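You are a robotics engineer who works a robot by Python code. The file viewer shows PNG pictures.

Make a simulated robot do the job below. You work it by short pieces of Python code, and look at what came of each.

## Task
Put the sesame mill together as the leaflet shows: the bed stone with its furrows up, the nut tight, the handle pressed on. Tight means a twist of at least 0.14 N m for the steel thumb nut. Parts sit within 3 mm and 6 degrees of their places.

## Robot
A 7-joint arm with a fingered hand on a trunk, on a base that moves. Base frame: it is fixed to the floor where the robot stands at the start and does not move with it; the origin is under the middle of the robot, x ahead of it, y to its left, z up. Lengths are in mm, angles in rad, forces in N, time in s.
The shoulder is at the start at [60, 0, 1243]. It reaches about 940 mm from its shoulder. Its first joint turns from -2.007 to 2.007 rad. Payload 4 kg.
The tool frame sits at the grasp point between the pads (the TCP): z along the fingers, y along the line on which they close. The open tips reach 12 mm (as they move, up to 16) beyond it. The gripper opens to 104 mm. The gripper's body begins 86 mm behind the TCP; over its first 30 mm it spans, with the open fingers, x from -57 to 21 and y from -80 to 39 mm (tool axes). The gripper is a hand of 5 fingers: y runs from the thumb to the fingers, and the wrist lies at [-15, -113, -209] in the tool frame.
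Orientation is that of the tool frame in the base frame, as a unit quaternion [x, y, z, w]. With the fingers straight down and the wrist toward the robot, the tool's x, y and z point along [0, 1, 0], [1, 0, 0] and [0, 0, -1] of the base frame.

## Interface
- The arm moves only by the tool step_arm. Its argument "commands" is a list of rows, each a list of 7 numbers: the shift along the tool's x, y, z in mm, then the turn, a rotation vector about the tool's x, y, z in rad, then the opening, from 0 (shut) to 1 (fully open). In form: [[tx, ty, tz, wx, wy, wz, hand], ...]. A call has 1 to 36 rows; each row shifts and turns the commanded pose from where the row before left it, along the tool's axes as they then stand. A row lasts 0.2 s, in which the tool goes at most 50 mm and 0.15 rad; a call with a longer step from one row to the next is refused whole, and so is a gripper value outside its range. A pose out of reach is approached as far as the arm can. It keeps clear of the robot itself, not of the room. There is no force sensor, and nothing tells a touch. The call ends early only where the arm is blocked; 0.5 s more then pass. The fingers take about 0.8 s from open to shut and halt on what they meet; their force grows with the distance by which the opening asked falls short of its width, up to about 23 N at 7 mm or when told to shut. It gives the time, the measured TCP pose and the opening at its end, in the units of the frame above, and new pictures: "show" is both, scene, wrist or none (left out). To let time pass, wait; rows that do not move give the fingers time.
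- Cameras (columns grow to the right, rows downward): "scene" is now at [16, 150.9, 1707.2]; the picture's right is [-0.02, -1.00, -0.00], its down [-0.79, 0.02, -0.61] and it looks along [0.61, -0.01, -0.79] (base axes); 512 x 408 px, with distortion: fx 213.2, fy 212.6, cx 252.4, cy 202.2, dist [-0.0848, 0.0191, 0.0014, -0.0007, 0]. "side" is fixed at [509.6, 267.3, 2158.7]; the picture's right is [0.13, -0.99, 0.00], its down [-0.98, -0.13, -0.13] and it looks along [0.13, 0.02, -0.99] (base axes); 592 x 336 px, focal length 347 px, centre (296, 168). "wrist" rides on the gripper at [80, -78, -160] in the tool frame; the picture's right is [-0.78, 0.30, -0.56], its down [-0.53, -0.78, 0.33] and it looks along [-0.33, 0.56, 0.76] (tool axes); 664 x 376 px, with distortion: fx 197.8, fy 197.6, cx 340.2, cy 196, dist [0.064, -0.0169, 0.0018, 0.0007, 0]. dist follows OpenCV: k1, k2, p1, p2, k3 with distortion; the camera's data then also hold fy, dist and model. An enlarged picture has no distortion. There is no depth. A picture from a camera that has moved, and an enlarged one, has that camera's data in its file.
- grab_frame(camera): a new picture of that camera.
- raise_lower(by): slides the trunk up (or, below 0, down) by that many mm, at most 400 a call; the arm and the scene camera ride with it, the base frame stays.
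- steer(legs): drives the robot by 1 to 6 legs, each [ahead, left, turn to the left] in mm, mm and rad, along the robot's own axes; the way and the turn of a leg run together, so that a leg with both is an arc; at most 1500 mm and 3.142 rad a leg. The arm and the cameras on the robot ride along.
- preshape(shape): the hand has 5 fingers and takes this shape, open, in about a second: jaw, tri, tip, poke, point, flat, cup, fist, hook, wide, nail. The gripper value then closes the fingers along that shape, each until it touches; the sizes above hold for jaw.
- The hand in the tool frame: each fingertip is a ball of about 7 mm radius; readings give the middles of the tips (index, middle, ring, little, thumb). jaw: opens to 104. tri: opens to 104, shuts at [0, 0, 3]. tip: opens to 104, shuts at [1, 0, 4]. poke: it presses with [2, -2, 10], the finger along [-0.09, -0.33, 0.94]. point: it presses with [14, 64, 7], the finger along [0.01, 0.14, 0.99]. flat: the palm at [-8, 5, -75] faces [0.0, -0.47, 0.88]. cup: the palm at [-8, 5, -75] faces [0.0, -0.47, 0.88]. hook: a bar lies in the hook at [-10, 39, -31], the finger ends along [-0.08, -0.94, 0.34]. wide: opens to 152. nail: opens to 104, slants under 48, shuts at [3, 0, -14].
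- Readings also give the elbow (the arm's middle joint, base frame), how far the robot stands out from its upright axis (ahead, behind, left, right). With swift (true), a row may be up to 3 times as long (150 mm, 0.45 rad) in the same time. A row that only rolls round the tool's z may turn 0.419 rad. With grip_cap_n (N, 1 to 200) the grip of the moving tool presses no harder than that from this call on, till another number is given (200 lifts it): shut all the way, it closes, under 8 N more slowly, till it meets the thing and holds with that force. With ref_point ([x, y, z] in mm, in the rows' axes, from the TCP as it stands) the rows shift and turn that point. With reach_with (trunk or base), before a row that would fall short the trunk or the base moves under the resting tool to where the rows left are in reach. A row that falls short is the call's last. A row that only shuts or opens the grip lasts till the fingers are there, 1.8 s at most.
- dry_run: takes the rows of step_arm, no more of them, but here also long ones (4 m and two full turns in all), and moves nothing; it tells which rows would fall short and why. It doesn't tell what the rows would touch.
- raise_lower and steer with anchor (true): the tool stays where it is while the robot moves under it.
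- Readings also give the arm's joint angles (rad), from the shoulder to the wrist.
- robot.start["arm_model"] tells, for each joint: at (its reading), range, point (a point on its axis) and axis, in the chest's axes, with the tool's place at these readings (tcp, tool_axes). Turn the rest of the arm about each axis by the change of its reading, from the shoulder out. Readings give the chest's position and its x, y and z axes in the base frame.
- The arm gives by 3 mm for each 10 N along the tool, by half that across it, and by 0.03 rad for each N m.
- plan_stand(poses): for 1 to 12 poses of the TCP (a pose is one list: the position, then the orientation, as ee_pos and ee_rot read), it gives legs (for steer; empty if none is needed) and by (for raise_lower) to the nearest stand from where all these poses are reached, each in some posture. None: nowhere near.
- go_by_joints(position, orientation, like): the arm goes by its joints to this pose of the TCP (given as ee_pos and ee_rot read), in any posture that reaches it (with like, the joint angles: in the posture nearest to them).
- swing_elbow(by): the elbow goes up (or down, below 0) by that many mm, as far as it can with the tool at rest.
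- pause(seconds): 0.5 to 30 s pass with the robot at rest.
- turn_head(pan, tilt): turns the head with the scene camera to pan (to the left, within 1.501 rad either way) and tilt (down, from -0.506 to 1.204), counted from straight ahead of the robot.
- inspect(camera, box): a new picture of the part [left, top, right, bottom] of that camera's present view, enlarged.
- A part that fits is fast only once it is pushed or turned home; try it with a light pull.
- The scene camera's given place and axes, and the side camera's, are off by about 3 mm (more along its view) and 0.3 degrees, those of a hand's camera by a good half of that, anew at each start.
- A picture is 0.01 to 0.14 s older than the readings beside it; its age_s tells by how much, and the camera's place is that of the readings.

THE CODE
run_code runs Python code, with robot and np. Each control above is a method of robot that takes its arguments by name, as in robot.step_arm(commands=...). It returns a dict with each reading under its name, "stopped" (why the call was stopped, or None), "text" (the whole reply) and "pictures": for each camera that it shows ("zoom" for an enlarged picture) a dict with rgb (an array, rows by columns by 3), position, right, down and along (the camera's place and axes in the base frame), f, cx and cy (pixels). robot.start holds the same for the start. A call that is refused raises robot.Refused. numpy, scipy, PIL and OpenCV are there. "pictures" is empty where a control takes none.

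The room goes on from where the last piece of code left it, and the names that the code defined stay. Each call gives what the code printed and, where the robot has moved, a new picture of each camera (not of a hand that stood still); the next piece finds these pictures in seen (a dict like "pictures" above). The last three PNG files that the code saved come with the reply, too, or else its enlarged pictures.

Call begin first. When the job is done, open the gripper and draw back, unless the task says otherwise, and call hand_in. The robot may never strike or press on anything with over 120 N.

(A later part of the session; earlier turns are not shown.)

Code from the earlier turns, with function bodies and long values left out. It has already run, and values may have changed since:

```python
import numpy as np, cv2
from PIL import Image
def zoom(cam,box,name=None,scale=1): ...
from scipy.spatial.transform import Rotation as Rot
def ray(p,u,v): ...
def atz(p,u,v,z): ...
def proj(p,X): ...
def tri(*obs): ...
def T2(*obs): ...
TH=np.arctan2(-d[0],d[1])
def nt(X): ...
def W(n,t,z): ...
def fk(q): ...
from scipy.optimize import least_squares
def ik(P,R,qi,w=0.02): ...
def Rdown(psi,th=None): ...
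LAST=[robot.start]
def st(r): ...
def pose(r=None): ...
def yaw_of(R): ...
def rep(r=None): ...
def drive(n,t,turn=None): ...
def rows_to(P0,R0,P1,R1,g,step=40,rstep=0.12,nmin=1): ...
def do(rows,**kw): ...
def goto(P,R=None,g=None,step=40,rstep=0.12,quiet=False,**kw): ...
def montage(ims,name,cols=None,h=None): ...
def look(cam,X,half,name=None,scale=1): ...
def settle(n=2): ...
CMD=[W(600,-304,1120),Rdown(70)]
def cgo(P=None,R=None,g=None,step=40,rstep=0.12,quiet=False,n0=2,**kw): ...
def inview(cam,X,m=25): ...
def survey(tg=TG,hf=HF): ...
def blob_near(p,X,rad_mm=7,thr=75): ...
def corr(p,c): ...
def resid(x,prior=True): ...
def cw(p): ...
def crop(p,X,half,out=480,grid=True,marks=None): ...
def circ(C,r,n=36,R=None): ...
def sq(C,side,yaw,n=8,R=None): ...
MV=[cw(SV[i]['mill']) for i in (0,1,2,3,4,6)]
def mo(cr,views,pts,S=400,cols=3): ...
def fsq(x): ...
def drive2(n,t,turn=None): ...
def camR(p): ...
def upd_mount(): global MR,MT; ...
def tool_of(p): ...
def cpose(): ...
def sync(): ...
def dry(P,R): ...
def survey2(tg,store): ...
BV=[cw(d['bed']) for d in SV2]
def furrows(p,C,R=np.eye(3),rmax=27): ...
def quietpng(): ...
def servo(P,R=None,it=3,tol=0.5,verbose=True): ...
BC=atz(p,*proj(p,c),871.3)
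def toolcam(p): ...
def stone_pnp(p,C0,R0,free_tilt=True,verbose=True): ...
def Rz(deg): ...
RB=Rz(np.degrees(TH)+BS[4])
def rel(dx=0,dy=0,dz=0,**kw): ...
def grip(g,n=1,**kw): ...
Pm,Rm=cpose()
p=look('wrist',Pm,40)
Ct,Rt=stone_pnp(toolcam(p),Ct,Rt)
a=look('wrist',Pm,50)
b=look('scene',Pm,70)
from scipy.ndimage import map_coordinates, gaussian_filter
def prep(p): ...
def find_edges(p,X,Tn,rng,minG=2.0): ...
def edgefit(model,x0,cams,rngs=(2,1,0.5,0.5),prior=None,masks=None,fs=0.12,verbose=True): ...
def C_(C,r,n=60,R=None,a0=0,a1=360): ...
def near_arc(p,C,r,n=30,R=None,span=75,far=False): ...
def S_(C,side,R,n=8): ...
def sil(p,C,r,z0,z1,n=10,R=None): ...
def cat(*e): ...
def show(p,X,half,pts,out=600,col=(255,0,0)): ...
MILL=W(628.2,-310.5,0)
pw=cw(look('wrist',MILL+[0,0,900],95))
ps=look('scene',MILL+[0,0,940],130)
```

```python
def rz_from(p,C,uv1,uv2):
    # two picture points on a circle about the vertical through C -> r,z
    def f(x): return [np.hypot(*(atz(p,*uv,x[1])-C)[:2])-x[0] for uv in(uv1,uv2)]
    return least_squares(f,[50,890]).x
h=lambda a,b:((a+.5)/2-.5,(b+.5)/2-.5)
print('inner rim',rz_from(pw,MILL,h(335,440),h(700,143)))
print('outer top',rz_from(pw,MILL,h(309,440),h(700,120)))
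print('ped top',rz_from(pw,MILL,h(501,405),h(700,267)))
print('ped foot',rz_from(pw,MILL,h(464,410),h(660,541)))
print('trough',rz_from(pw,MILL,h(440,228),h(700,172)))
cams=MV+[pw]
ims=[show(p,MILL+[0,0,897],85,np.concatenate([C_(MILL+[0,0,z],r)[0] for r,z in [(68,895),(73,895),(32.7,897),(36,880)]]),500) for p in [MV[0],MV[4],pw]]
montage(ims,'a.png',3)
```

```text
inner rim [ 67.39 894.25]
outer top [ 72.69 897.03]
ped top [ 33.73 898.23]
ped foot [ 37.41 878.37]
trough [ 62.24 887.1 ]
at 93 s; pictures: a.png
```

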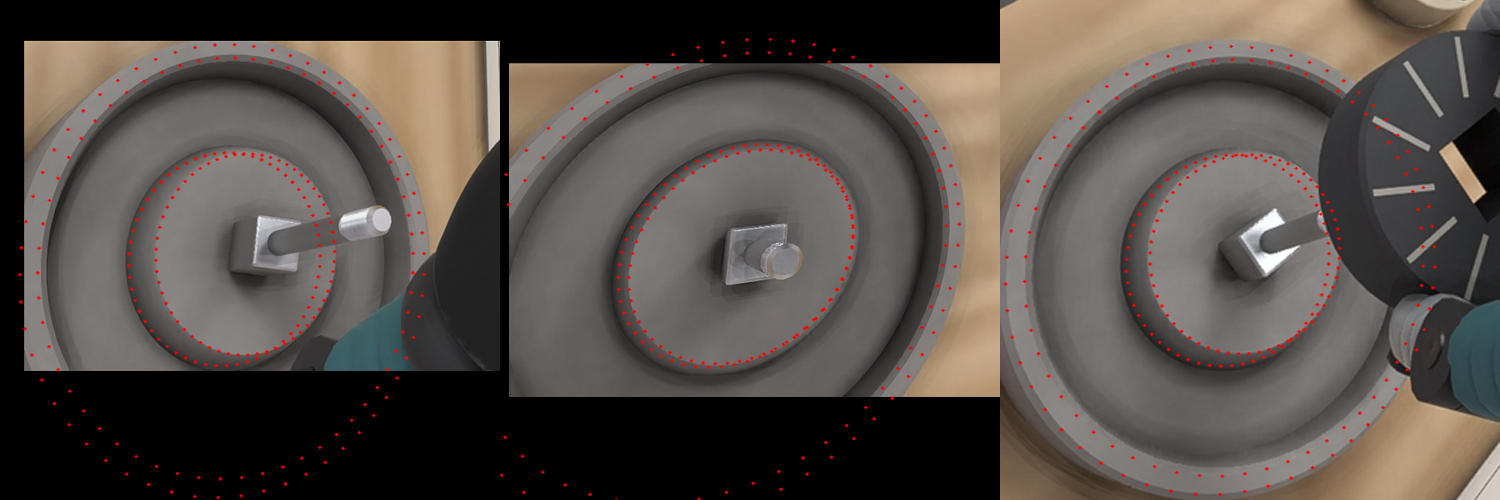

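```python
RQ=Rz(np.degrees(TH)-2.6)
def mill_m(x,k,p):
    off=x[9+3*k:12+3*k]; C=lambda z:np.array([x[0],x[1],z])+off
    return cat(C_(C(x[2]),x[3],90),near_arc(p,C(x[4]),x[5],40),S_(C(916.9),x[6],Rz(np.degrees(TH)+x[7]),8),sil(p,C(0),4,922,975,15),C_(C(x[8]),3,20))
cams=MV+[pw]
x0=np.r_[MILL[:2],897.3,33,879,37,16,-2.6,980.3,np.zeros(3*len(cams))]
x=edgefit(mill_m,x0,cams,rngs=(1.5,1,0.6,0.5),prior=lambda x:x[9:]*0.15)
print(nt(np.r_[x[:2],0]),x[2:9]); print([nt(a) for a in x[9:].reshape(-1,3)]); XM=x.copy()
import matplotlib; matplotlib.use('Agg'); import matplotlib.pyplot as plt
# vote for rim circles in (r,z)
rs=np.arange(60,79,0.1); zs=np.arange(880,903,0.2); V=np.zeros((len(zs),len(rs)))
for k,p in enumerate(cams):
    g=prep(p); Gm=np.sqrt(sum(cv2.Sobel(c,cv2.CV_64F,1,0)**2+cv2.Sobel(c,cv2.CV_64F,0,1)**2 for c in g)); Gm=np.sqrt(np.minimum(Gm,150))
    a=np.radians(np.arange(0,360,4)); off=x[9+3*k:12+3*k]
    Zg,Rg,Ag=np.meshgrid(zs,rs,a,indexing='ij'); Xs=np.stack([x[0]+Rg*np.cos(Ag),x[1]+Rg*np.sin(Ag),Zg],-1).reshape(-1,3)+off-p['position']
    u=p['cx']+p['f']*(Xs@p['right'])/(Xs@p['along']); v=p['cy']+p['f']*(Xs@p['down'])/(Xs@p['along'])
    V+=map_coordinates(Gm,[v,u],order=1,cval=3).reshape(Zg.shape).mean(2)
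plt.figure(figsize=(7,7)); plt.imshow(V,extent=[rs[0],rs[-1],zs[0],zs[-1]],origin='lower'); plt.savefig('a.png',dpi=90); plt.close()
```

```text
edges 1294 inl 1174 med 0.049
[ 628.38 -310.75    0.  ] [896.4   33.15 881.44  38.16  15.89  -2.25 980.8 ]
[array([0.24, 0.75, 0.09]), array([ 0.79, -1.  , -1.04]), array([ 0.08, -0.05, -0.46]), array([-1.23, -0.14, -0.72]), array([ 0.09,  0.56, -0.34]), array([ 0.71, -0.64, -1.04]), array([-0.64,  0.51, -0.47])]
Traceback (most recent call last):
  File "code28", line 10, in <module>
    import matplotlib; matplotlib.use('Agg'); import matplotlib.pyplot as plt
    ^^^^^^^^^^^^^^^^^
ModuleNotFoundError: No module named 'matplotlib'
at 93 s; pictures: none, as the robot has not moved
```

```python
from scipy.ndimage import maximum_filter
rs=np.arange(60,79,0.1); zs=np.arange(880,903,0.2); V=np.zeros((len(zs),len(rs)))
for k,p in enumerate(cams):
    g=prep(p); Gm=np.sqrt(sum(cv2.Sobel(c,cv2.CV_64F,1,0)**2+cv2.Sobel(c,cv2.CV_64F,0,1)**2 for c in g)); Gm=np.sqrt(np.minimum(Gm,150))
    a=np.radians(np.arange(0,360,4)); off=x[9+3*k:12+3*k]
    Zg,Rg,Ag=np.meshgrid(zs,rs,a,indexing='ij'); Xs=np.stack([x[0]+Rg*np.cos(Ag),x[1]+Rg*np.sin(Ag),Zg],-1).reshape(-1,3)+off-p['position']
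    u=p['cx']+p['f']*(Xs@p['right'])/(Xs@p['along']); v=p['cy']+p['f']*(Xs@p['down'])/(Xs@p['along'])
    V+=map_coordinates(Gm,[v,u],order=1,cval=3).reshape(Zg.shape).mean(2)
pk=np.argwhere((V==maximum_filter(V,9))); pk=sorted(pk,key=lambda i:-V[tuple(i)])[:8]
for i,j in pk: print(round(rs[j],1),round(zs[i],1),round(V[i,j],1))
Image.fromarray((255*(V-V.min())/np.ptp(V)).astype(np.uint8)[::-1]).resize((570,690)).save('a.png')
```

```text
66.1 895.4 58.5
68.1 897.4 49.8
75.1 895.4 44.3
63.0 881.4 43.6
60.0 885.6 37.9
73.2 897.6 36.5
66.0 900.0 36.4
66.7 902.0 35.9
at 93 s; pictures: a.png
```

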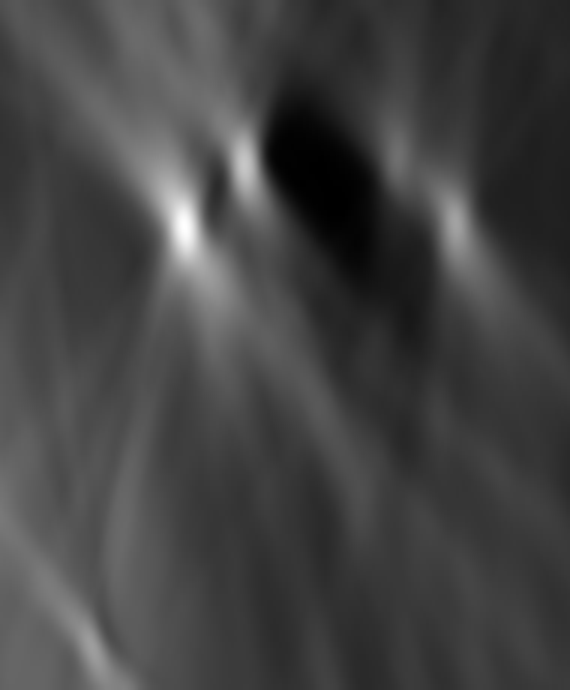

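```python
MILL=np.r_[XM[:2],0]; SQY=-2.3
def bowl_pts(off,p,extra=()):
    C=lambda z:MILL+[0,0,z]+off
    e=[C_(C(895.4),66,120),C_(C(897.4),68,90),near_arc(p,C(895.4),75,70,span=105,far=True),C_(C(896.4),33,70),near_arc(p,C(881.4),38,40)]
    if 'sq' in extra: e.append(S_(C(916.3),15.8,Rz(np.degrees(TH)+SQY),6))
    for t in extra:
        if isinstance(t,tuple): e.append(sil(p,C(0),4,t[0],t[1],12))
    if 'tip' in extra: e.append(C_(C(980.6),3,16))
    return cat(*e)
OFF={'wrist':np.zeros(3),'scene':np.zeros(3)}
def shifted(p,off):
    q={k:v for k,v in p.items()}; q['position']=np.array(p['position'])-off; return q
def locate(p,cam,extra=(),wide=False,verbose=False):
    """offset of the bowl as this camera sees it"""
    g=prep(p); Gm=np.sqrt(sum(cv2.Sobel(c,cv2.CV_64F,1,0)**2+cv2.Sobel(c,cv2.CV_64F,0,1)**2 for c in g)); Gm=np.sqrt(np.minimum(Gm,150))
    o0=OFF[cam]; X,_=bowl_pts(o0,p,extra); uv=proj(p,X); d=(MILL+[0,0,896]-p['position']); dist=d@p['along']; sc=p['f']/dist
    rg=np.arange(-1,1.001,0.03 if wide else 0.08)*(12 if wide else 4); best=(-1,0,0)
    A,B=np.meshgrid(rg,rg); S=map_coordinates(Gm,[uv[None,None,:,1]+B[...,None]*sc,uv[None,None,:,0]+A[...,None]*sc],order=1,cval=2).mean(2)
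    i=np.unravel_index(np.argmax(S),S.shape); o=o0+A[i]*p['right']+B[i]*p['down']
    u=d/np.linalg.norm(d); o=o-u*((o-o0)@u)
    o=edgefit(lambda x,k,p:bowl_pts(x,p,extra),o,[p],rngs=(0.9,0.7,0.5,0.5),verbose=verbose)
    OFF[cam]=o; return o
ow=locate(pw,'wrist',('sq',(922,950)),verbose=True); os_=locate(ps,'scene',('sq',(922,975)),wide=True,verbose=True); print(nt(ow),nt(os_))
def stone_pts(C,R,p,dims=(27,28,17,20)):
    r1,r2,a,H=dims; z=R[:,2]
    return cat(near_arc(p,C,r1,30,R,80),near_arc(p,C-z*0.5,(r1+r2)/2+0.2,40,R,75,far=True),S_(C,a,R,10),sil(p,C,r2,-H+2,-2,8,R),near_arc(p,C-z*(H-0.5),r2-0.3,40,R,80))
def furrow_pts(C,R,fp):
    r0,a0,da,w,L=fp; X=[];Tn=[]
    for i in range(12):
        c=Rz(a0+30*i)@[r0,0,0]; Rf=Rz(a0+30*i+da)
        for s_ in(-1,1):
            for t in(-4,-1.5,1.5,4): X.append(C+R@(c+Rf@[t,s_*w/2,0])); Tn.append(R@Rf[:,0])
            X.append(C+R@(c+Rf@[s_*L/2,0,0])); Tn.append(R@Rf[:,1])
    return np.array(X),np.array(Tn)
p=BV[1]; C,R=stone_pnp(p,BC,RB,free_tilt=False); 
ims=[show(p,C,32,np.concatenate([stone_pts(C,R,p)[0],furrow_pts(C,R,(21,10,-13,1.3,13.5))[0]]),600),show(shifted(ps,os_),MILL+[0,0,920],85,bowl_pts(0,ps,('sq','tip',(922,975)))[0]),show(shifted(pw,ow),MILL+[0,0,900],85,bowl_pts(0,pw,('sq',(922,950)))[0])]
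montage(ims,'a.png',3)
```

```text
edges 341 inl 294 med 0.082
  edges 381 inl 280 med 0.130
[-0.67  0.39 -0.33] [-1.12  1.57 -1.34]
n 12 res [0.11 0.04 0.11 0.08 0.1  0.12 0.09 0.08 0.1  0.07 0.11 0.1 ]
at 93 s; pictures: a.png
```

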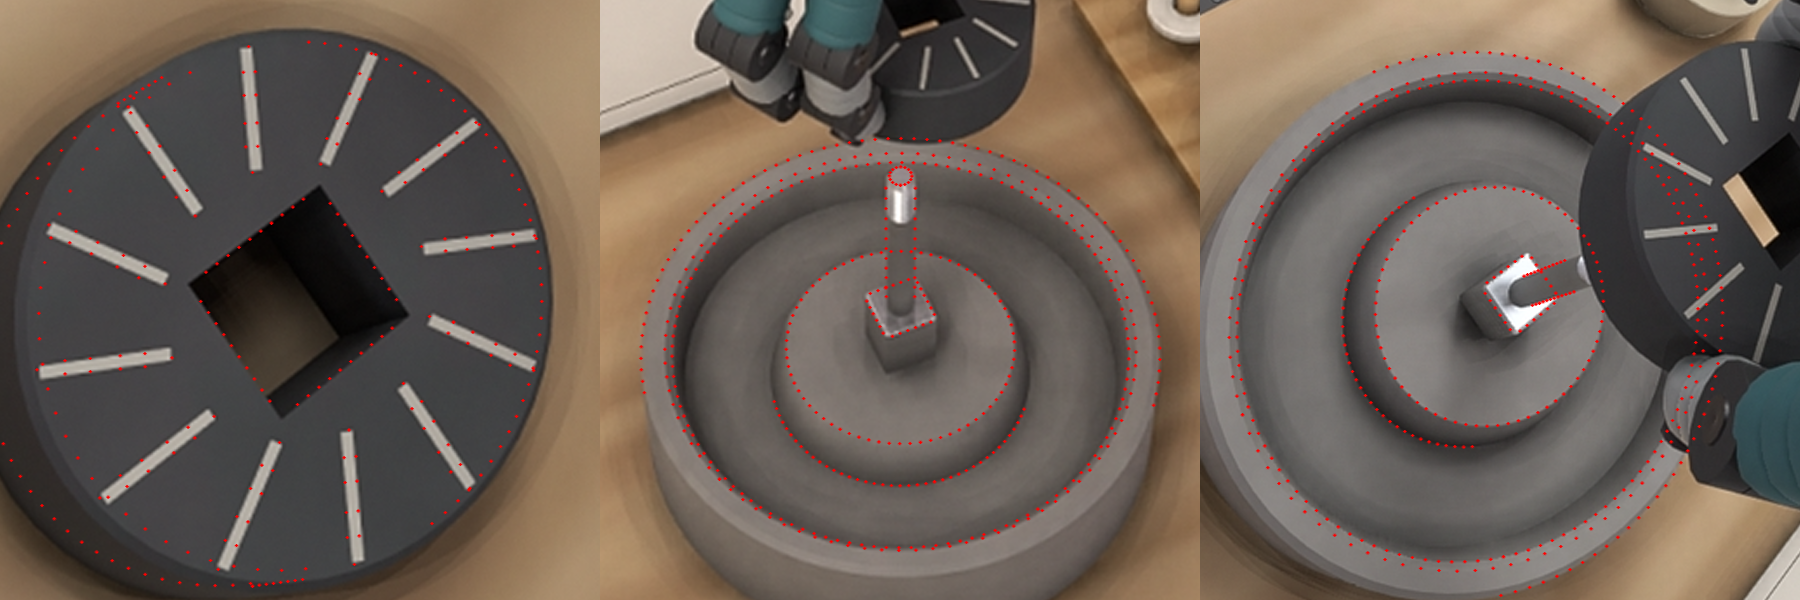

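```python
def stone_pts(C,R,p,d):
    r1,r2,a,H,ch=d; z=R[:,2]
    return cat(near_arc(p,C,r1,30,R,80),near_arc(p,C,r1,40,R,70,far=True),S_(C,a,R,10),sil(p,C,r2,-H+2,-2,8,R),near_arc(p,C-z*(H-ch),r2,40,R,70))
P0s=[stone_pnp(p,BC,RB,free_tilt=False,verbose=False) for p in BV[1:]]
def m(x,k,p):
    C=x[9+3*k:12+3*k]; R=P0s[k][1]@Rz(x[8])
    return cat(stone_pts(C,R,p,(x[0],x[1],x[2],x[3],1)),furrow_pts(C,R,(21,x[4],x[5],x[6],x[7])))
x=edgefit(m,np.r_[28,29,17.2,20,10,-15,1.3,13,0,P0s[0][0],P0s[1][0]],BV[1:],rngs=(0.8,0.6,0.5,0.4,0.4))
print(x[:9],nt(x[9:12]),nt(x[12:15])); SD=(x[0],x[1],x[2],x[3],1); FP=(21,*x[4:8])
def stone_m(C,R,p,sc=1.0):
    X,Tn=cat(stone_pts(C,R,p,SD),furrow_pts(C,R,FP)); return C+(X-C)*sc,Tn
Pm,Rm=tool_of(robot.grab_frame(camera='wrist')['pictures']['wrist'])
pw2=shifted(cw(look('wrist',Pm,40)),ow); ps2=shifted(look('scene',Pm,70),os_)
C,R=stone_pnp(pw2,Pm+Rm@Ct-ow,Rm@Rt)
print(nt(C),nt(R[:,2])*1000)
def fit_pose(model,C,R,cams,rngs=(1,0.6,0.4,0.4),scale=False,tiltw=0,verbose=True):
    def m(x,k,p):
        Rr=Rot.from_rotvec(x[3:6]).as_matrix()@R
        return model(x[:3],Rr,p,1+x[6]) if scale else model(x[:3],Rr,p)
    x=edgefit(m,np.r_[C,0,0,0,0] if scale else np.r_[C,0,0,0],cams,rngs,prior=(lambda x:x[3:6]*[tiltw+.01,tiltw+.01,.01]),verbose=verbose)
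    Rr=Rot.from_rotvec(x[3:6]).as_matrix()@R
    if verbose: print('  rel mill',nt(x[:3]-MILL),'tilt mrad',(nt(Rr[:,2])[:2]*1000).round(0),'yaw %.2f'%np.degrees(np.arctan2(Rr[1,0],Rr[0,0])-TH),x[6:])
    return x[:3],Rr
C1,R1=fit_pose(stone_m,C,R,[pw2])
C2,R2=fit_pose(stone_m,C1,R1,[pw2,ps2],rngs=(1.5,1,0.6,0.5,0.5),scale=True)
print(Rm.T@(C2+ow-Pm))
montage([show(p,C2,40,stone_m(C2,R2,p)[0]) for p in(pw2,ps2)],'a.png')
```

```text
edges 513 inl 504 med 0.021
[28.73 29.22 17.28 22.17  9.95 -9.97  1.28 13.18  0.07] [809.45 219.84 870.5 ] [809.69 220.81 870.99]
n 4 res [0.   0.01 0.01 0.  ]
[ 626.78 -315.77 1055.55] [-13.95  -0.15 999.9 ]
  edges 245 inl 227 med 0.032
  rel mill [  -1.22   -3.37 1053.35] tilt mrad [-10. -11.] yaw -2.76 []
  edges 468 inl 325 med 0.104
  rel mill [  -1.68   -4.49 1054.98] tilt mrad [ -9. -12.] yaw -2.74 [-0.01]
[ 1.87 -1.63 -5.52]
at 93 s; pictures: a.png
```

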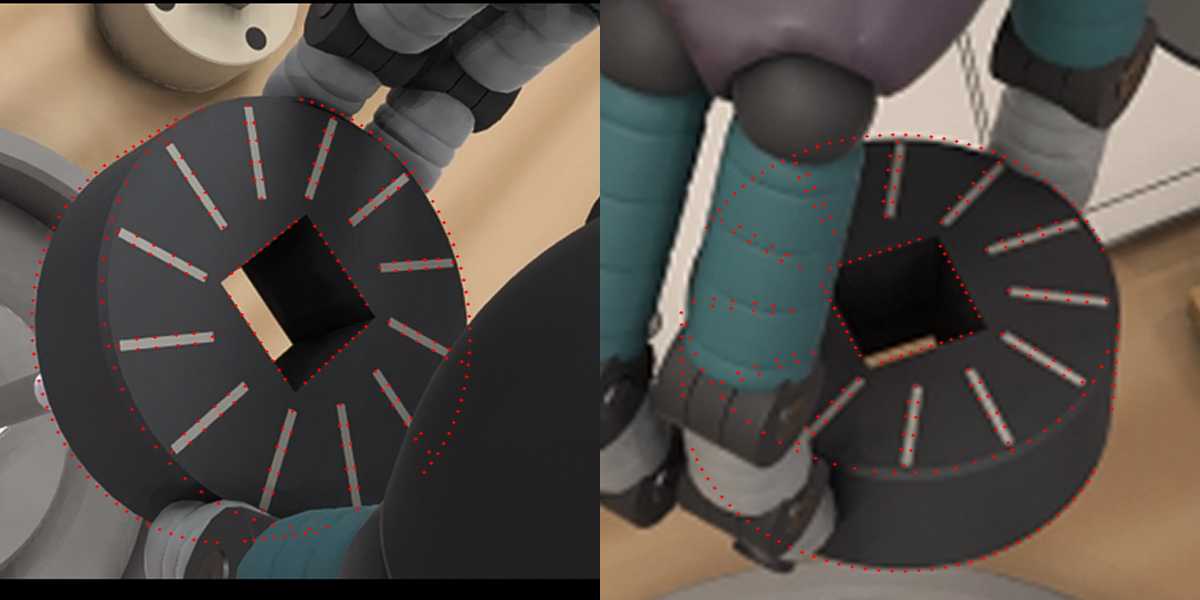

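```python
k_=0.99; SD=(28.6,29,17.1,22,1); FP=(21*k_,FP[1],FP[2],FP[3]*k_,FP[4]*k_)
HELD={}
def apply_delta(C,R,Cn,Rn,step=10,**kw):
    """move so that a held thing at C,R goes to Cn,Rn"""
    dR=Rn@R.T; Pt=HELD['P']
    return cgo(CMD[0]+(Cn+dR@(Pt-C)-Pt),dR@CMD[1],step=step,n0=3,**kw)
def cams_now(X,hw=40,hs=70,extra_w=(),extra_s=(),verbose=False):
    a=cw(look('wrist',MILL+[0,0,895],90)); ow=locate(a,'wrist',extra_w,verbose=verbose)
    b=look('scene',MILL+[0,0,915],100); os_=locate(b,'scene',extra_s,verbose=verbose)
    w=look('wrist',X,hw); Pm,Rm=tool_of(w); HELD['P']=Pm-ow; HELD['R']=Rm; HELD['big']=(shifted(a,ow),shifted(b,os_))
    print('offs',nt(ow),nt(os_),'tcp',nt(Pm-ow-MILL),'ee',nt(pose()[0]-MILL),'cmd',nt(CMD[0]-MILL))
    return shifted(cw(w),ow),shifted(look('scene',X,hs),os_)
def remember(C,R):
    # keep the held thing relative to the wrist camera's tool frame
    HELD['Ct']=HELD['R'].T@(C-HELD['P']); HELD['Rt']=HELD['R'].T@R; print('  in tool',HELD['Ct'],(HELD['Rt'][:2,2]*1000).round(0))
def predicted(): return HELD['P']+HELD['R']@HELD['Ct'],HELD['R']@HELD['Rt']
HELD['P']=Pm-ow; HELD['R']=Rm; remember(C2,R2)
RT=Rz(np.degrees(TH)+SQY)
apply_delta(C2,R2,MILL+[0,0,1012],RT)
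def meas(model,Xz,rngs=(0.8,0.5,0.4),hw=40,hs=70,pic=True,half=40,**kw):
    w,s_=cams_now(MILL+[0,0,Xz],hw,hs,**kw); C,R=predicted()
    C,R=fit_pose(model,C,R,[w,s_],rngs); remember(C,R); HELD['cams']=(w,s_)
    if pic: montage([show(p,C,half,model(C,R,p)[0],500) for p in(w,s_)],'a.png')
    return C,R
C,R=meas(stone_m,1005)
```

```text
in tool [ 1.87 -1.63 -5.52] [10. -3.]
t 95.1 tcp [ 631.29 -306.39 1006.9 ] err [ 1.68 -0.83 -0.09] roterr mrad [-0.  3. -5.] w 47.0 
offs [-0.9   0.91 -1.09] [-1.01  1.47 -1.62] tcp [   0.93    2.88 1007.06] ee [   2.91    4.35 1006.9 ] cmd [   1.23    5.18 1006.99]
  edges 426 inl 288 med 0.102
  rel mill [  -0.06    0.51 1012.86] tilt mrad [-4. -6.] yaw -2.86 []
  in tool [ 1.99 -1.76 -5.76] [ 20. -10.]
at 95 s; pictures: scene, wrist, side, a.png
```

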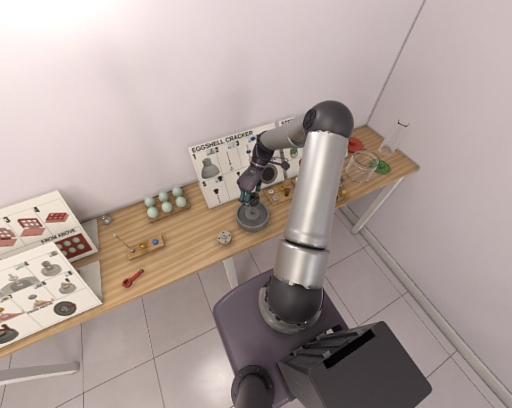

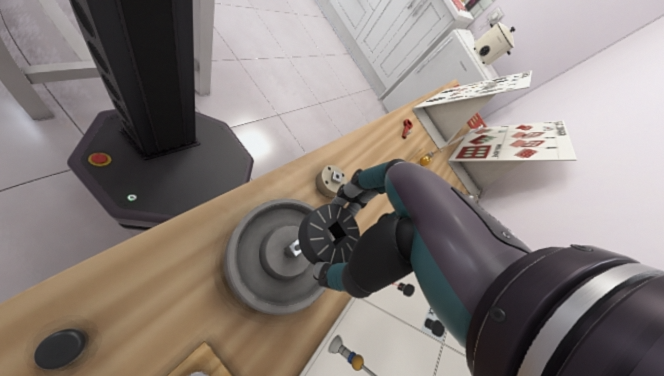

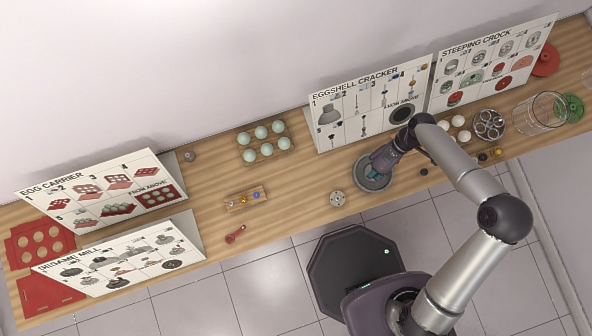

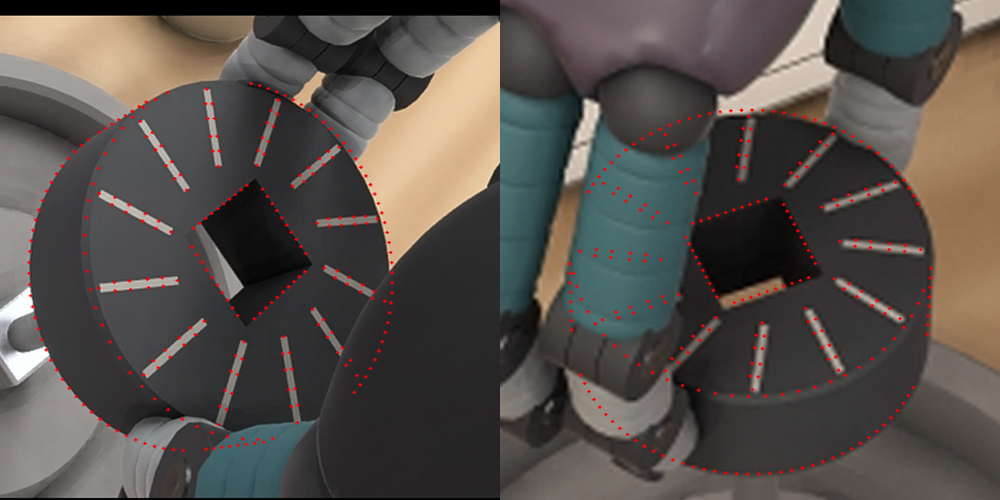

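```python
apply_delta(C,R,MILL+[0,0,942.5],RT)
C,R=meas(stone_m,940,extra_s=((950,976),'tip'),extra_w=((950,976),'tip'),verbose=True)
w,s_=HELD['big']
montage([show(p,MILL+[0,0,925],85,bowl_pts(0,p,('tip',(950,976)))[0],600) for p in(w,s_)],'b.png')
```

```text
t 97.4 tcp [ 628.66 -307.44  936.3 ] err [-0.97 -1.34 -0.31] roterr mrad [-0.  2.  1.] w 46.8 
  edges 310 inl 265 med 0.072
  edges 314 inl 284 med 0.084
offs [-0.56  0.74 -1.05] [-0.77  1.33 -2.02] tcp [  0.88   1.66 936.55] ee [  0.27   3.31 936.3 ] cmd [  1.24   4.65 936.61]
  edges 417 inl 274 med 0.112
  rel mill [ -0.25  -0.68 942.23] tilt mrad [1. 8.] yaw -2.15 []
  in tool [ 2.17 -1.66 -5.62] [17. -4.]
at 97 s; pictures: scene, wrist, side, a.png, b.png
```

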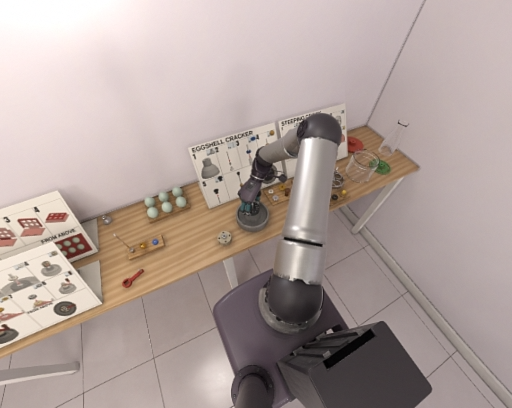

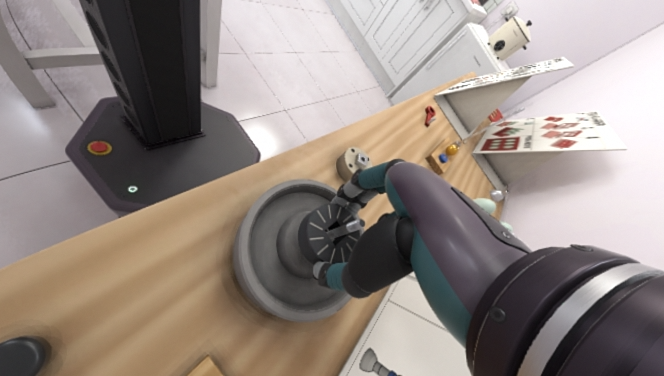

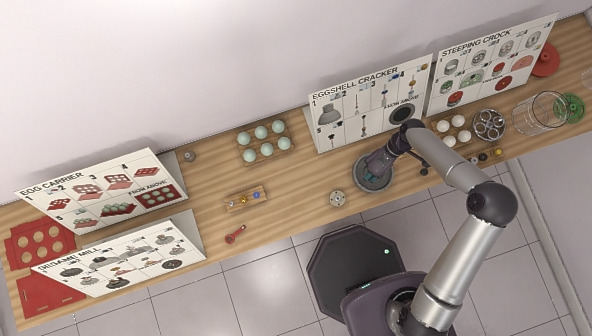

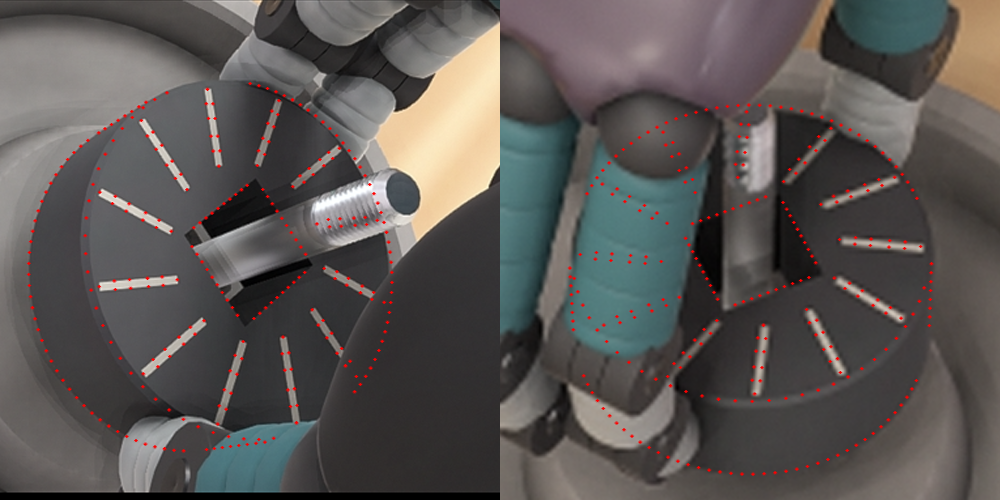

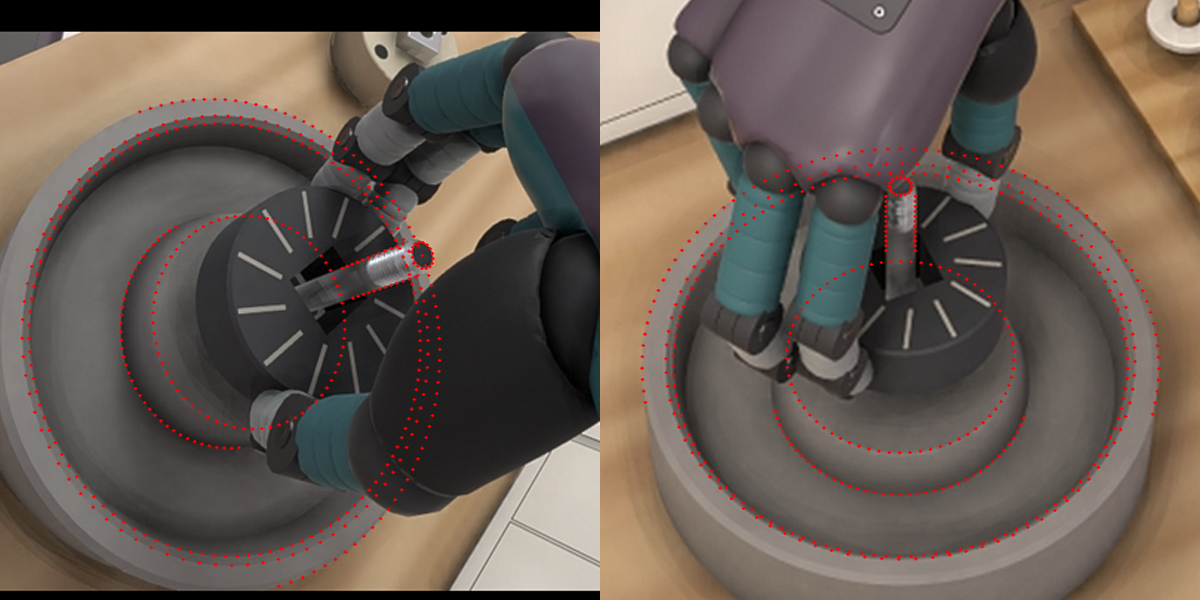

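```python
def nudge(dn=0,dt=0,dz=0,step=3,**kw): return cgo(CMD[0]+W(dn,dt,dz),step=step,n0=3,**kw)
ex=dict(extra_s=((950,976),),extra_w=((950,976),'tip'))
nudge(0.3,0.8,-2.2)
C,R=meas(stone_m,938,pic=False,**ex); quietpng()
```

```text
t 98.3 tcp [ 629.99 -306.31  936.6 ] err [ 0.07 -1.01  2.19] roterr mrad [-0.  2.  1.] w 46.8 
offs [-1.13  0.63 -0.01] [-0.81  1.33 -1.98] tcp [  1.58   2.72 935.45] ee [  1.61   4.44 936.6 ] cmd [  1.54   5.45 934.41]
  edges 406 inl 278 med 0.081
  rel mill [  0.46   0.34 941.18] tilt mrad [2. 3.] yaw -2.16 []
  in tool [ 2.18 -1.69 -5.66] [20. -7.]
at 98 s; pictures: scene, wrist, side, z.png
```

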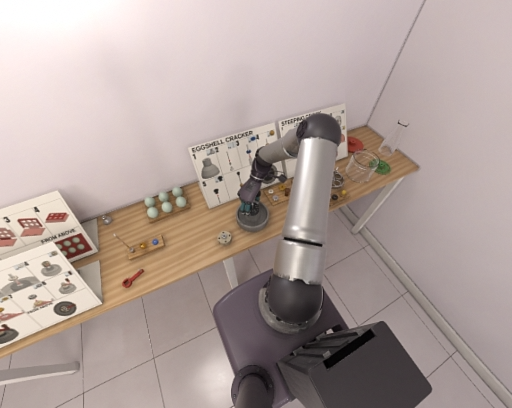

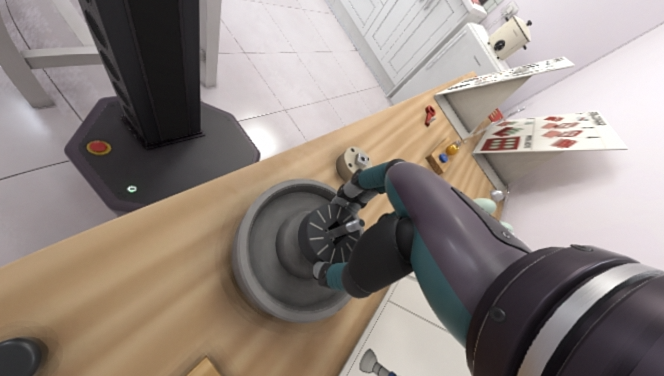

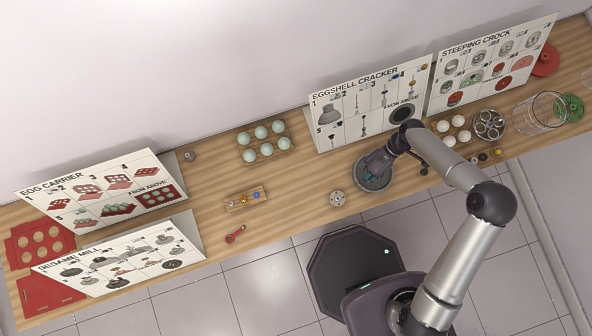

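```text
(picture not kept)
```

```python
nudge(-0.4,-0.3,-2,step=1)
C,R=meas(stone_m,938,pic=False,**ex)
b=nt(C-22*R[:,2]-MILL)
nudge(-b[0]*0.7,-b[1]*0.7,-4,step=1)
C,R=meas(stone_m,935,pic=True,**ex)
```

```text
t 99.6 tcp [ 629.87 -307.48  933.7 ] err [ 0.34 -1.88  1.29] roterr mrad [-0.  2.  1.] w 46.8 
offs [-0.95  1.04  0.35] [-0.8   1.33 -2.01] tcp [  1.53   2.85 933.26] ee [  1.48   3.27 933.7 ] cmd [  1.14   5.15 932.41]
  edges 424 inl 290 med 0.098
  rel mill [  0.39   0.48 938.99] tilt mrad [0. 4.] yaw -2.22 []
  in tool [ 2.19 -1.69 -5.66] [19. -6.]
t 101.3 tcp [ 628.12 -306.95  927.9 ] err [-1.13 -1.08 -0.51] roterr mrad [-0.  2.  1.] w 46.8 
offs [1.1  1.09 0.12] [-0.73  1.31 -1.98] tcp [  0.68   2.75 927.85] ee [ -0.26   3.8  927.9 ] cmd [  0.87   4.88 928.41]
  edges 409 inl 288 med 0.088
  rel mill [ -0.48   0.48 933.33] tilt mrad [-0.  4.] yaw -2.19 []
  in tool [ 2.16 -1.58 -5.42] [19. -5.]
at 101 s; pictures: scene, wrist, side, a.png
```

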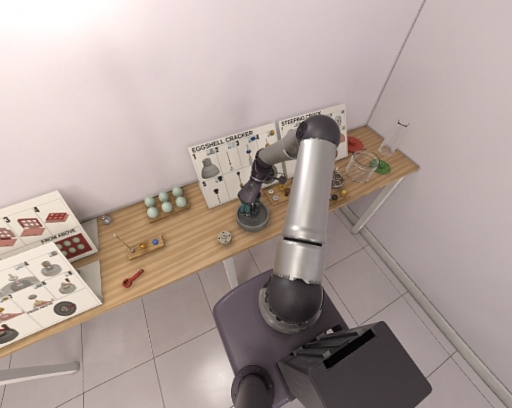

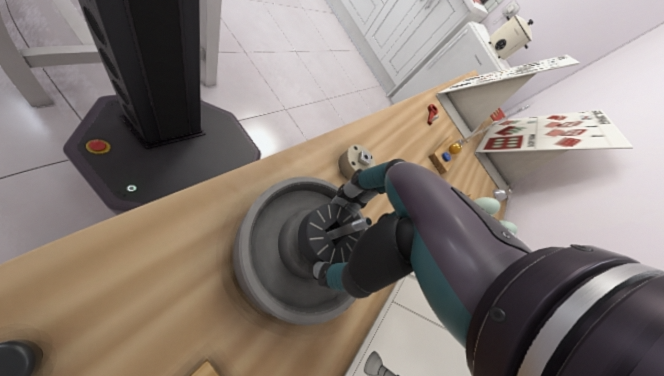

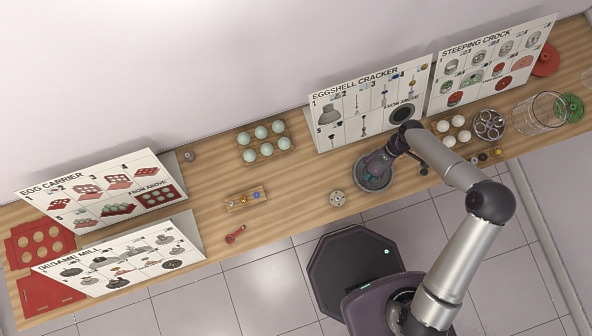

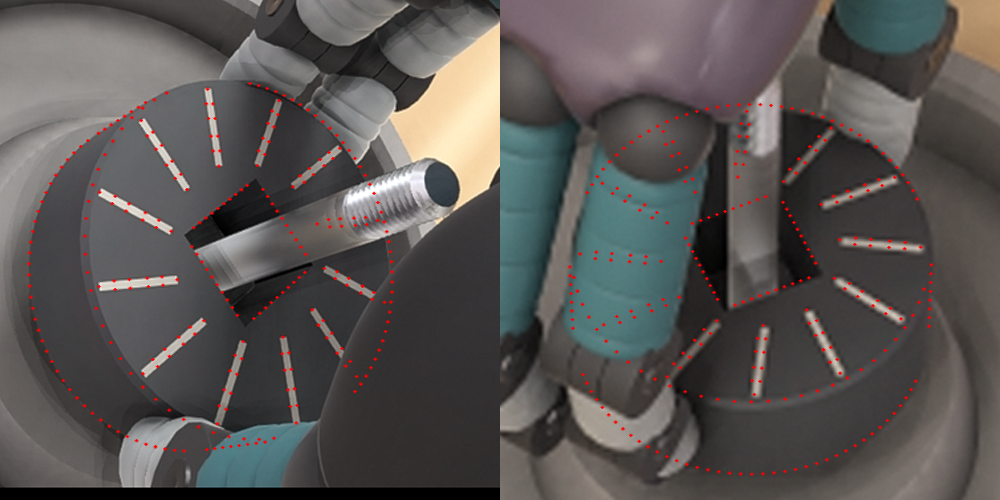

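```python
nudge(0.3,-0.3,-8,step=2)
C,R=meas(stone_m,928,pic=False,**ex)
b=nt(C-MILL)
nudge(-b[0]*0.5,-b[1]*0.5,918.6-b[2],step=1.5)
C,R=meas(stone_m,925,pic=True,**ex)
```

```text
t 103.0 tcp [ 630.49 -307.11  920.1 ] err [ 0.94 -0.95 -0.31] roterr mrad [-0.  6.  1.] w 46.8 
offs [-0.94  1.67 -0.96] [-0.79  1.49 -1.97] tcp [  0.7    2.54 919.41] ee [  2.11   3.63 920.1 ] cmd [  1.17   4.58 920.41]
  edges 402 inl 318 med 0.081
  rel mill [ -0.57   0.06 925.14] tilt mrad [-1.  2.] yaw -2.32 []
  in tool [ 2.35 -1.72 -5.66] [23. -7.]
t 105.3 tcp [ 629.19 -307.03  912.5 ] err [-0.64 -0.83 -1.37] roterr mrad [2. 2. 3.] w 46.0 
offs [-1.14  0.2  -0.51] [-0.79  1.34 -1.93] tcp [  1.09   2.71 913.55] ee [  0.81   3.72 912.5 ] cmd [  1.45   4.55 913.87]
  edges 403 inl 332 med 0.081
  rel mill [ -0.47   0.61 918.91] tilt mrad [ 1. 11.] yaw -2.44 []
  in tool [ 2.44 -1.24 -5.29] [16.  1.]
at 105 s; pictures: scene, wrist, side, a.png
```

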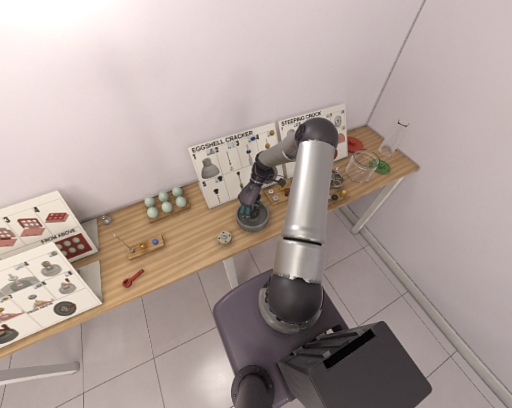

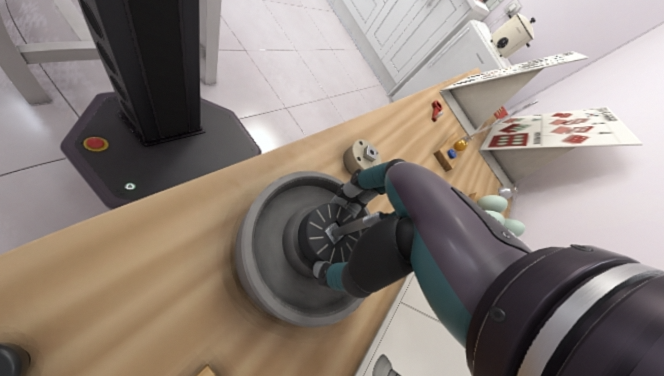

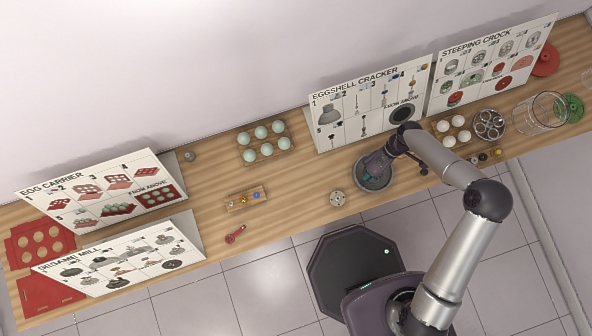

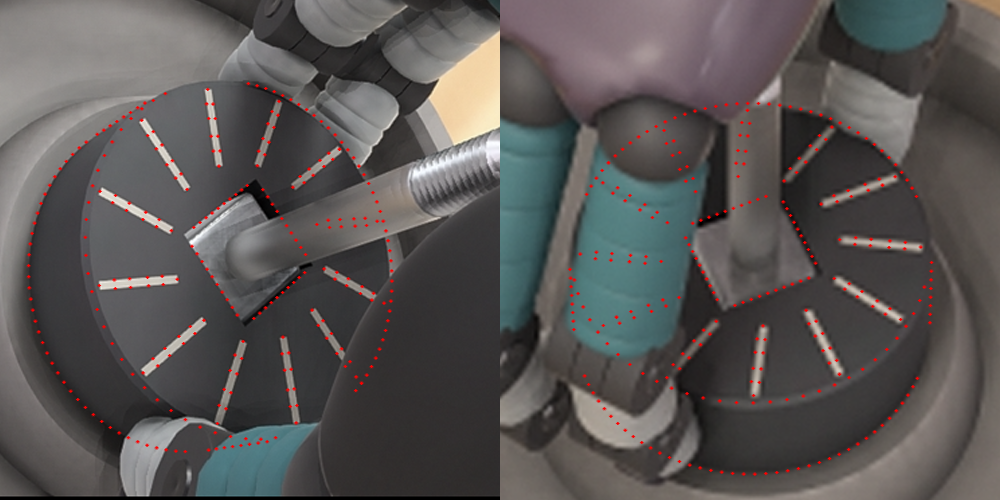

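```python
grip(0.5,2); grip(0.62,2); grip(0.8,2)
nudge(0,0,50,step=12); nudge(0,0,60,step=25)
w,s_=cams_now(MILL+[0,0,918],45,70,extra_s=((925,976),'tip'),extra_w=((925,976),'tip'))
C,R=fit_pose(stone_m,MILL+[-0.3,0.3,918],RT,[w,s_],(1.5,1,0.6,0.4,0.4))
montage([show(p,C,40,stone_m(C,R,p)[0][::3],500) for p in(w,s_)],'a.png'); BED=(C,R)
```

```text
grip 0.5 w 55.4 tips [10.2, 34.0, 3.7] [-10.2, 31.9, 3.9] [0.5, -39.2, 3.5]
grip 0.62 w 65.4 tips [9.0, 40.1, 4.3] [-9.3, 38.9, 4.3] [0.2, -40.7, 2.5]
grip 0.8 w 83.6 tips [8.1, 47.9, 3.6] [-9.5, 47.8, 4.2] [0.1, -49.4, 3.2]
t 110.2 tcp [ 630.44 -305.86  963.4 ] err [ 0.6   0.34 -0.47] roterr mrad [-0.  6.  1.] w 83.6 
t 111.5 tcp [ 629.06 -306.41 1024.3 ] err [-0.78 -0.21  0.43] roterr mrad [-0.  2.  3.] w 83.6 
offs [-0.84  0.11 -0.95] [-0.75  1.33 -2.  ] tcp [   0.82    4.35 1025.39] ee [   0.67    4.34 1024.3 ] cmd [   1.45    4.55 1023.87]
  edges 502 inl 419 med 0.097
  rel mill [ -0.59   0.61 918.73] tilt mrad [ 2. -1.] yaw -2.53 []
at 112 s; pictures: scene, wrist, side, a.png
```

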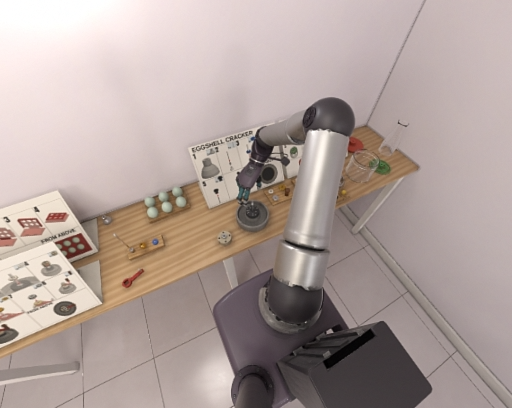

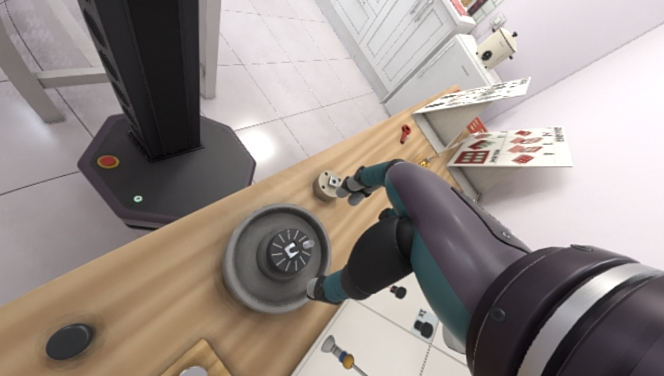

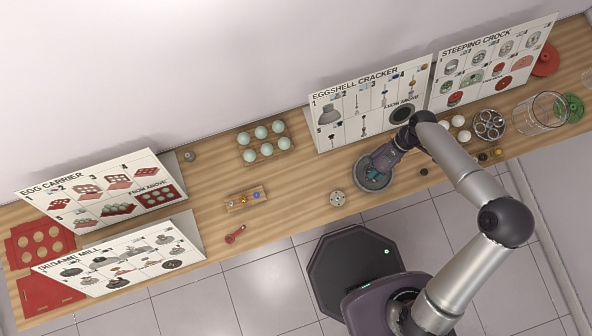

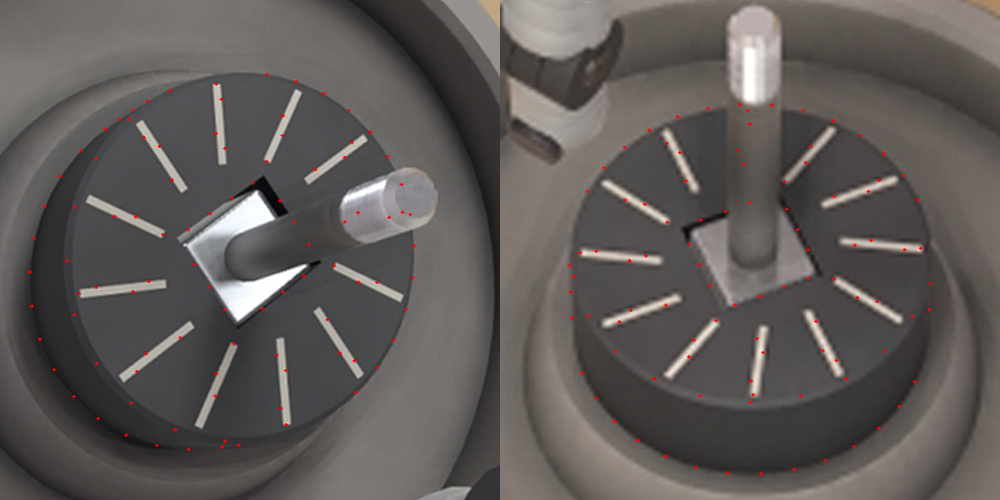

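```python
SV3=[]
tg=dict(white=(W(719,-457,872),22),brass=(W(719,-522,872),24),nut=(W(672,-457,872),24),handle=(W(672,-521,885),38))
cgo(W(690,-490,1020),Rdown(115)); survey2(tg,SV3)
cgo(W(690,-500,960),Rdown(100)); survey2(tg,SV3)
cgo(W(705,-520,960),Rdown(60)); survey2(tg,SV3)
cgo(W(700,-570,980),Rdown(90)); survey2(tg,SV3)
ims=[]
for k,(X,h_) in tg.items():
    for d in SV3: ims.append(crop(cw(d[k]),X,h_,330)[0] if k in d else np.zeros((330,330,3),np.uint8))
montage(ims,'a.png',4)
```

```text
t 113.1 tcp [ 690.86 -492.64 1019.8 ] err [ 0.86 -2.64 -0.2 ] roterr mrad [4. 4. 3.] w 83.7 
t 114.3 tcp [ 691.48 -500.65  958.1 ] err [ 1.48 -0.65 -1.9 ] roterr mrad [-1.  4. -1.] w 83.7 
t 116.1 tcp [ 704.28 -520.35  959.5 ] err [-0.72 -0.35 -0.5 ] roterr mrad [1. 2. 3.] w 83.7 
t 118.4 tcp [ 699.74 -571.09  979.3 ] err [-0.26 -1.09 -0.7 ] roterr mrad [ 2. -0.  1.] w 83.7
at 118 s; pictures: scene, wrist, side, a.png
```

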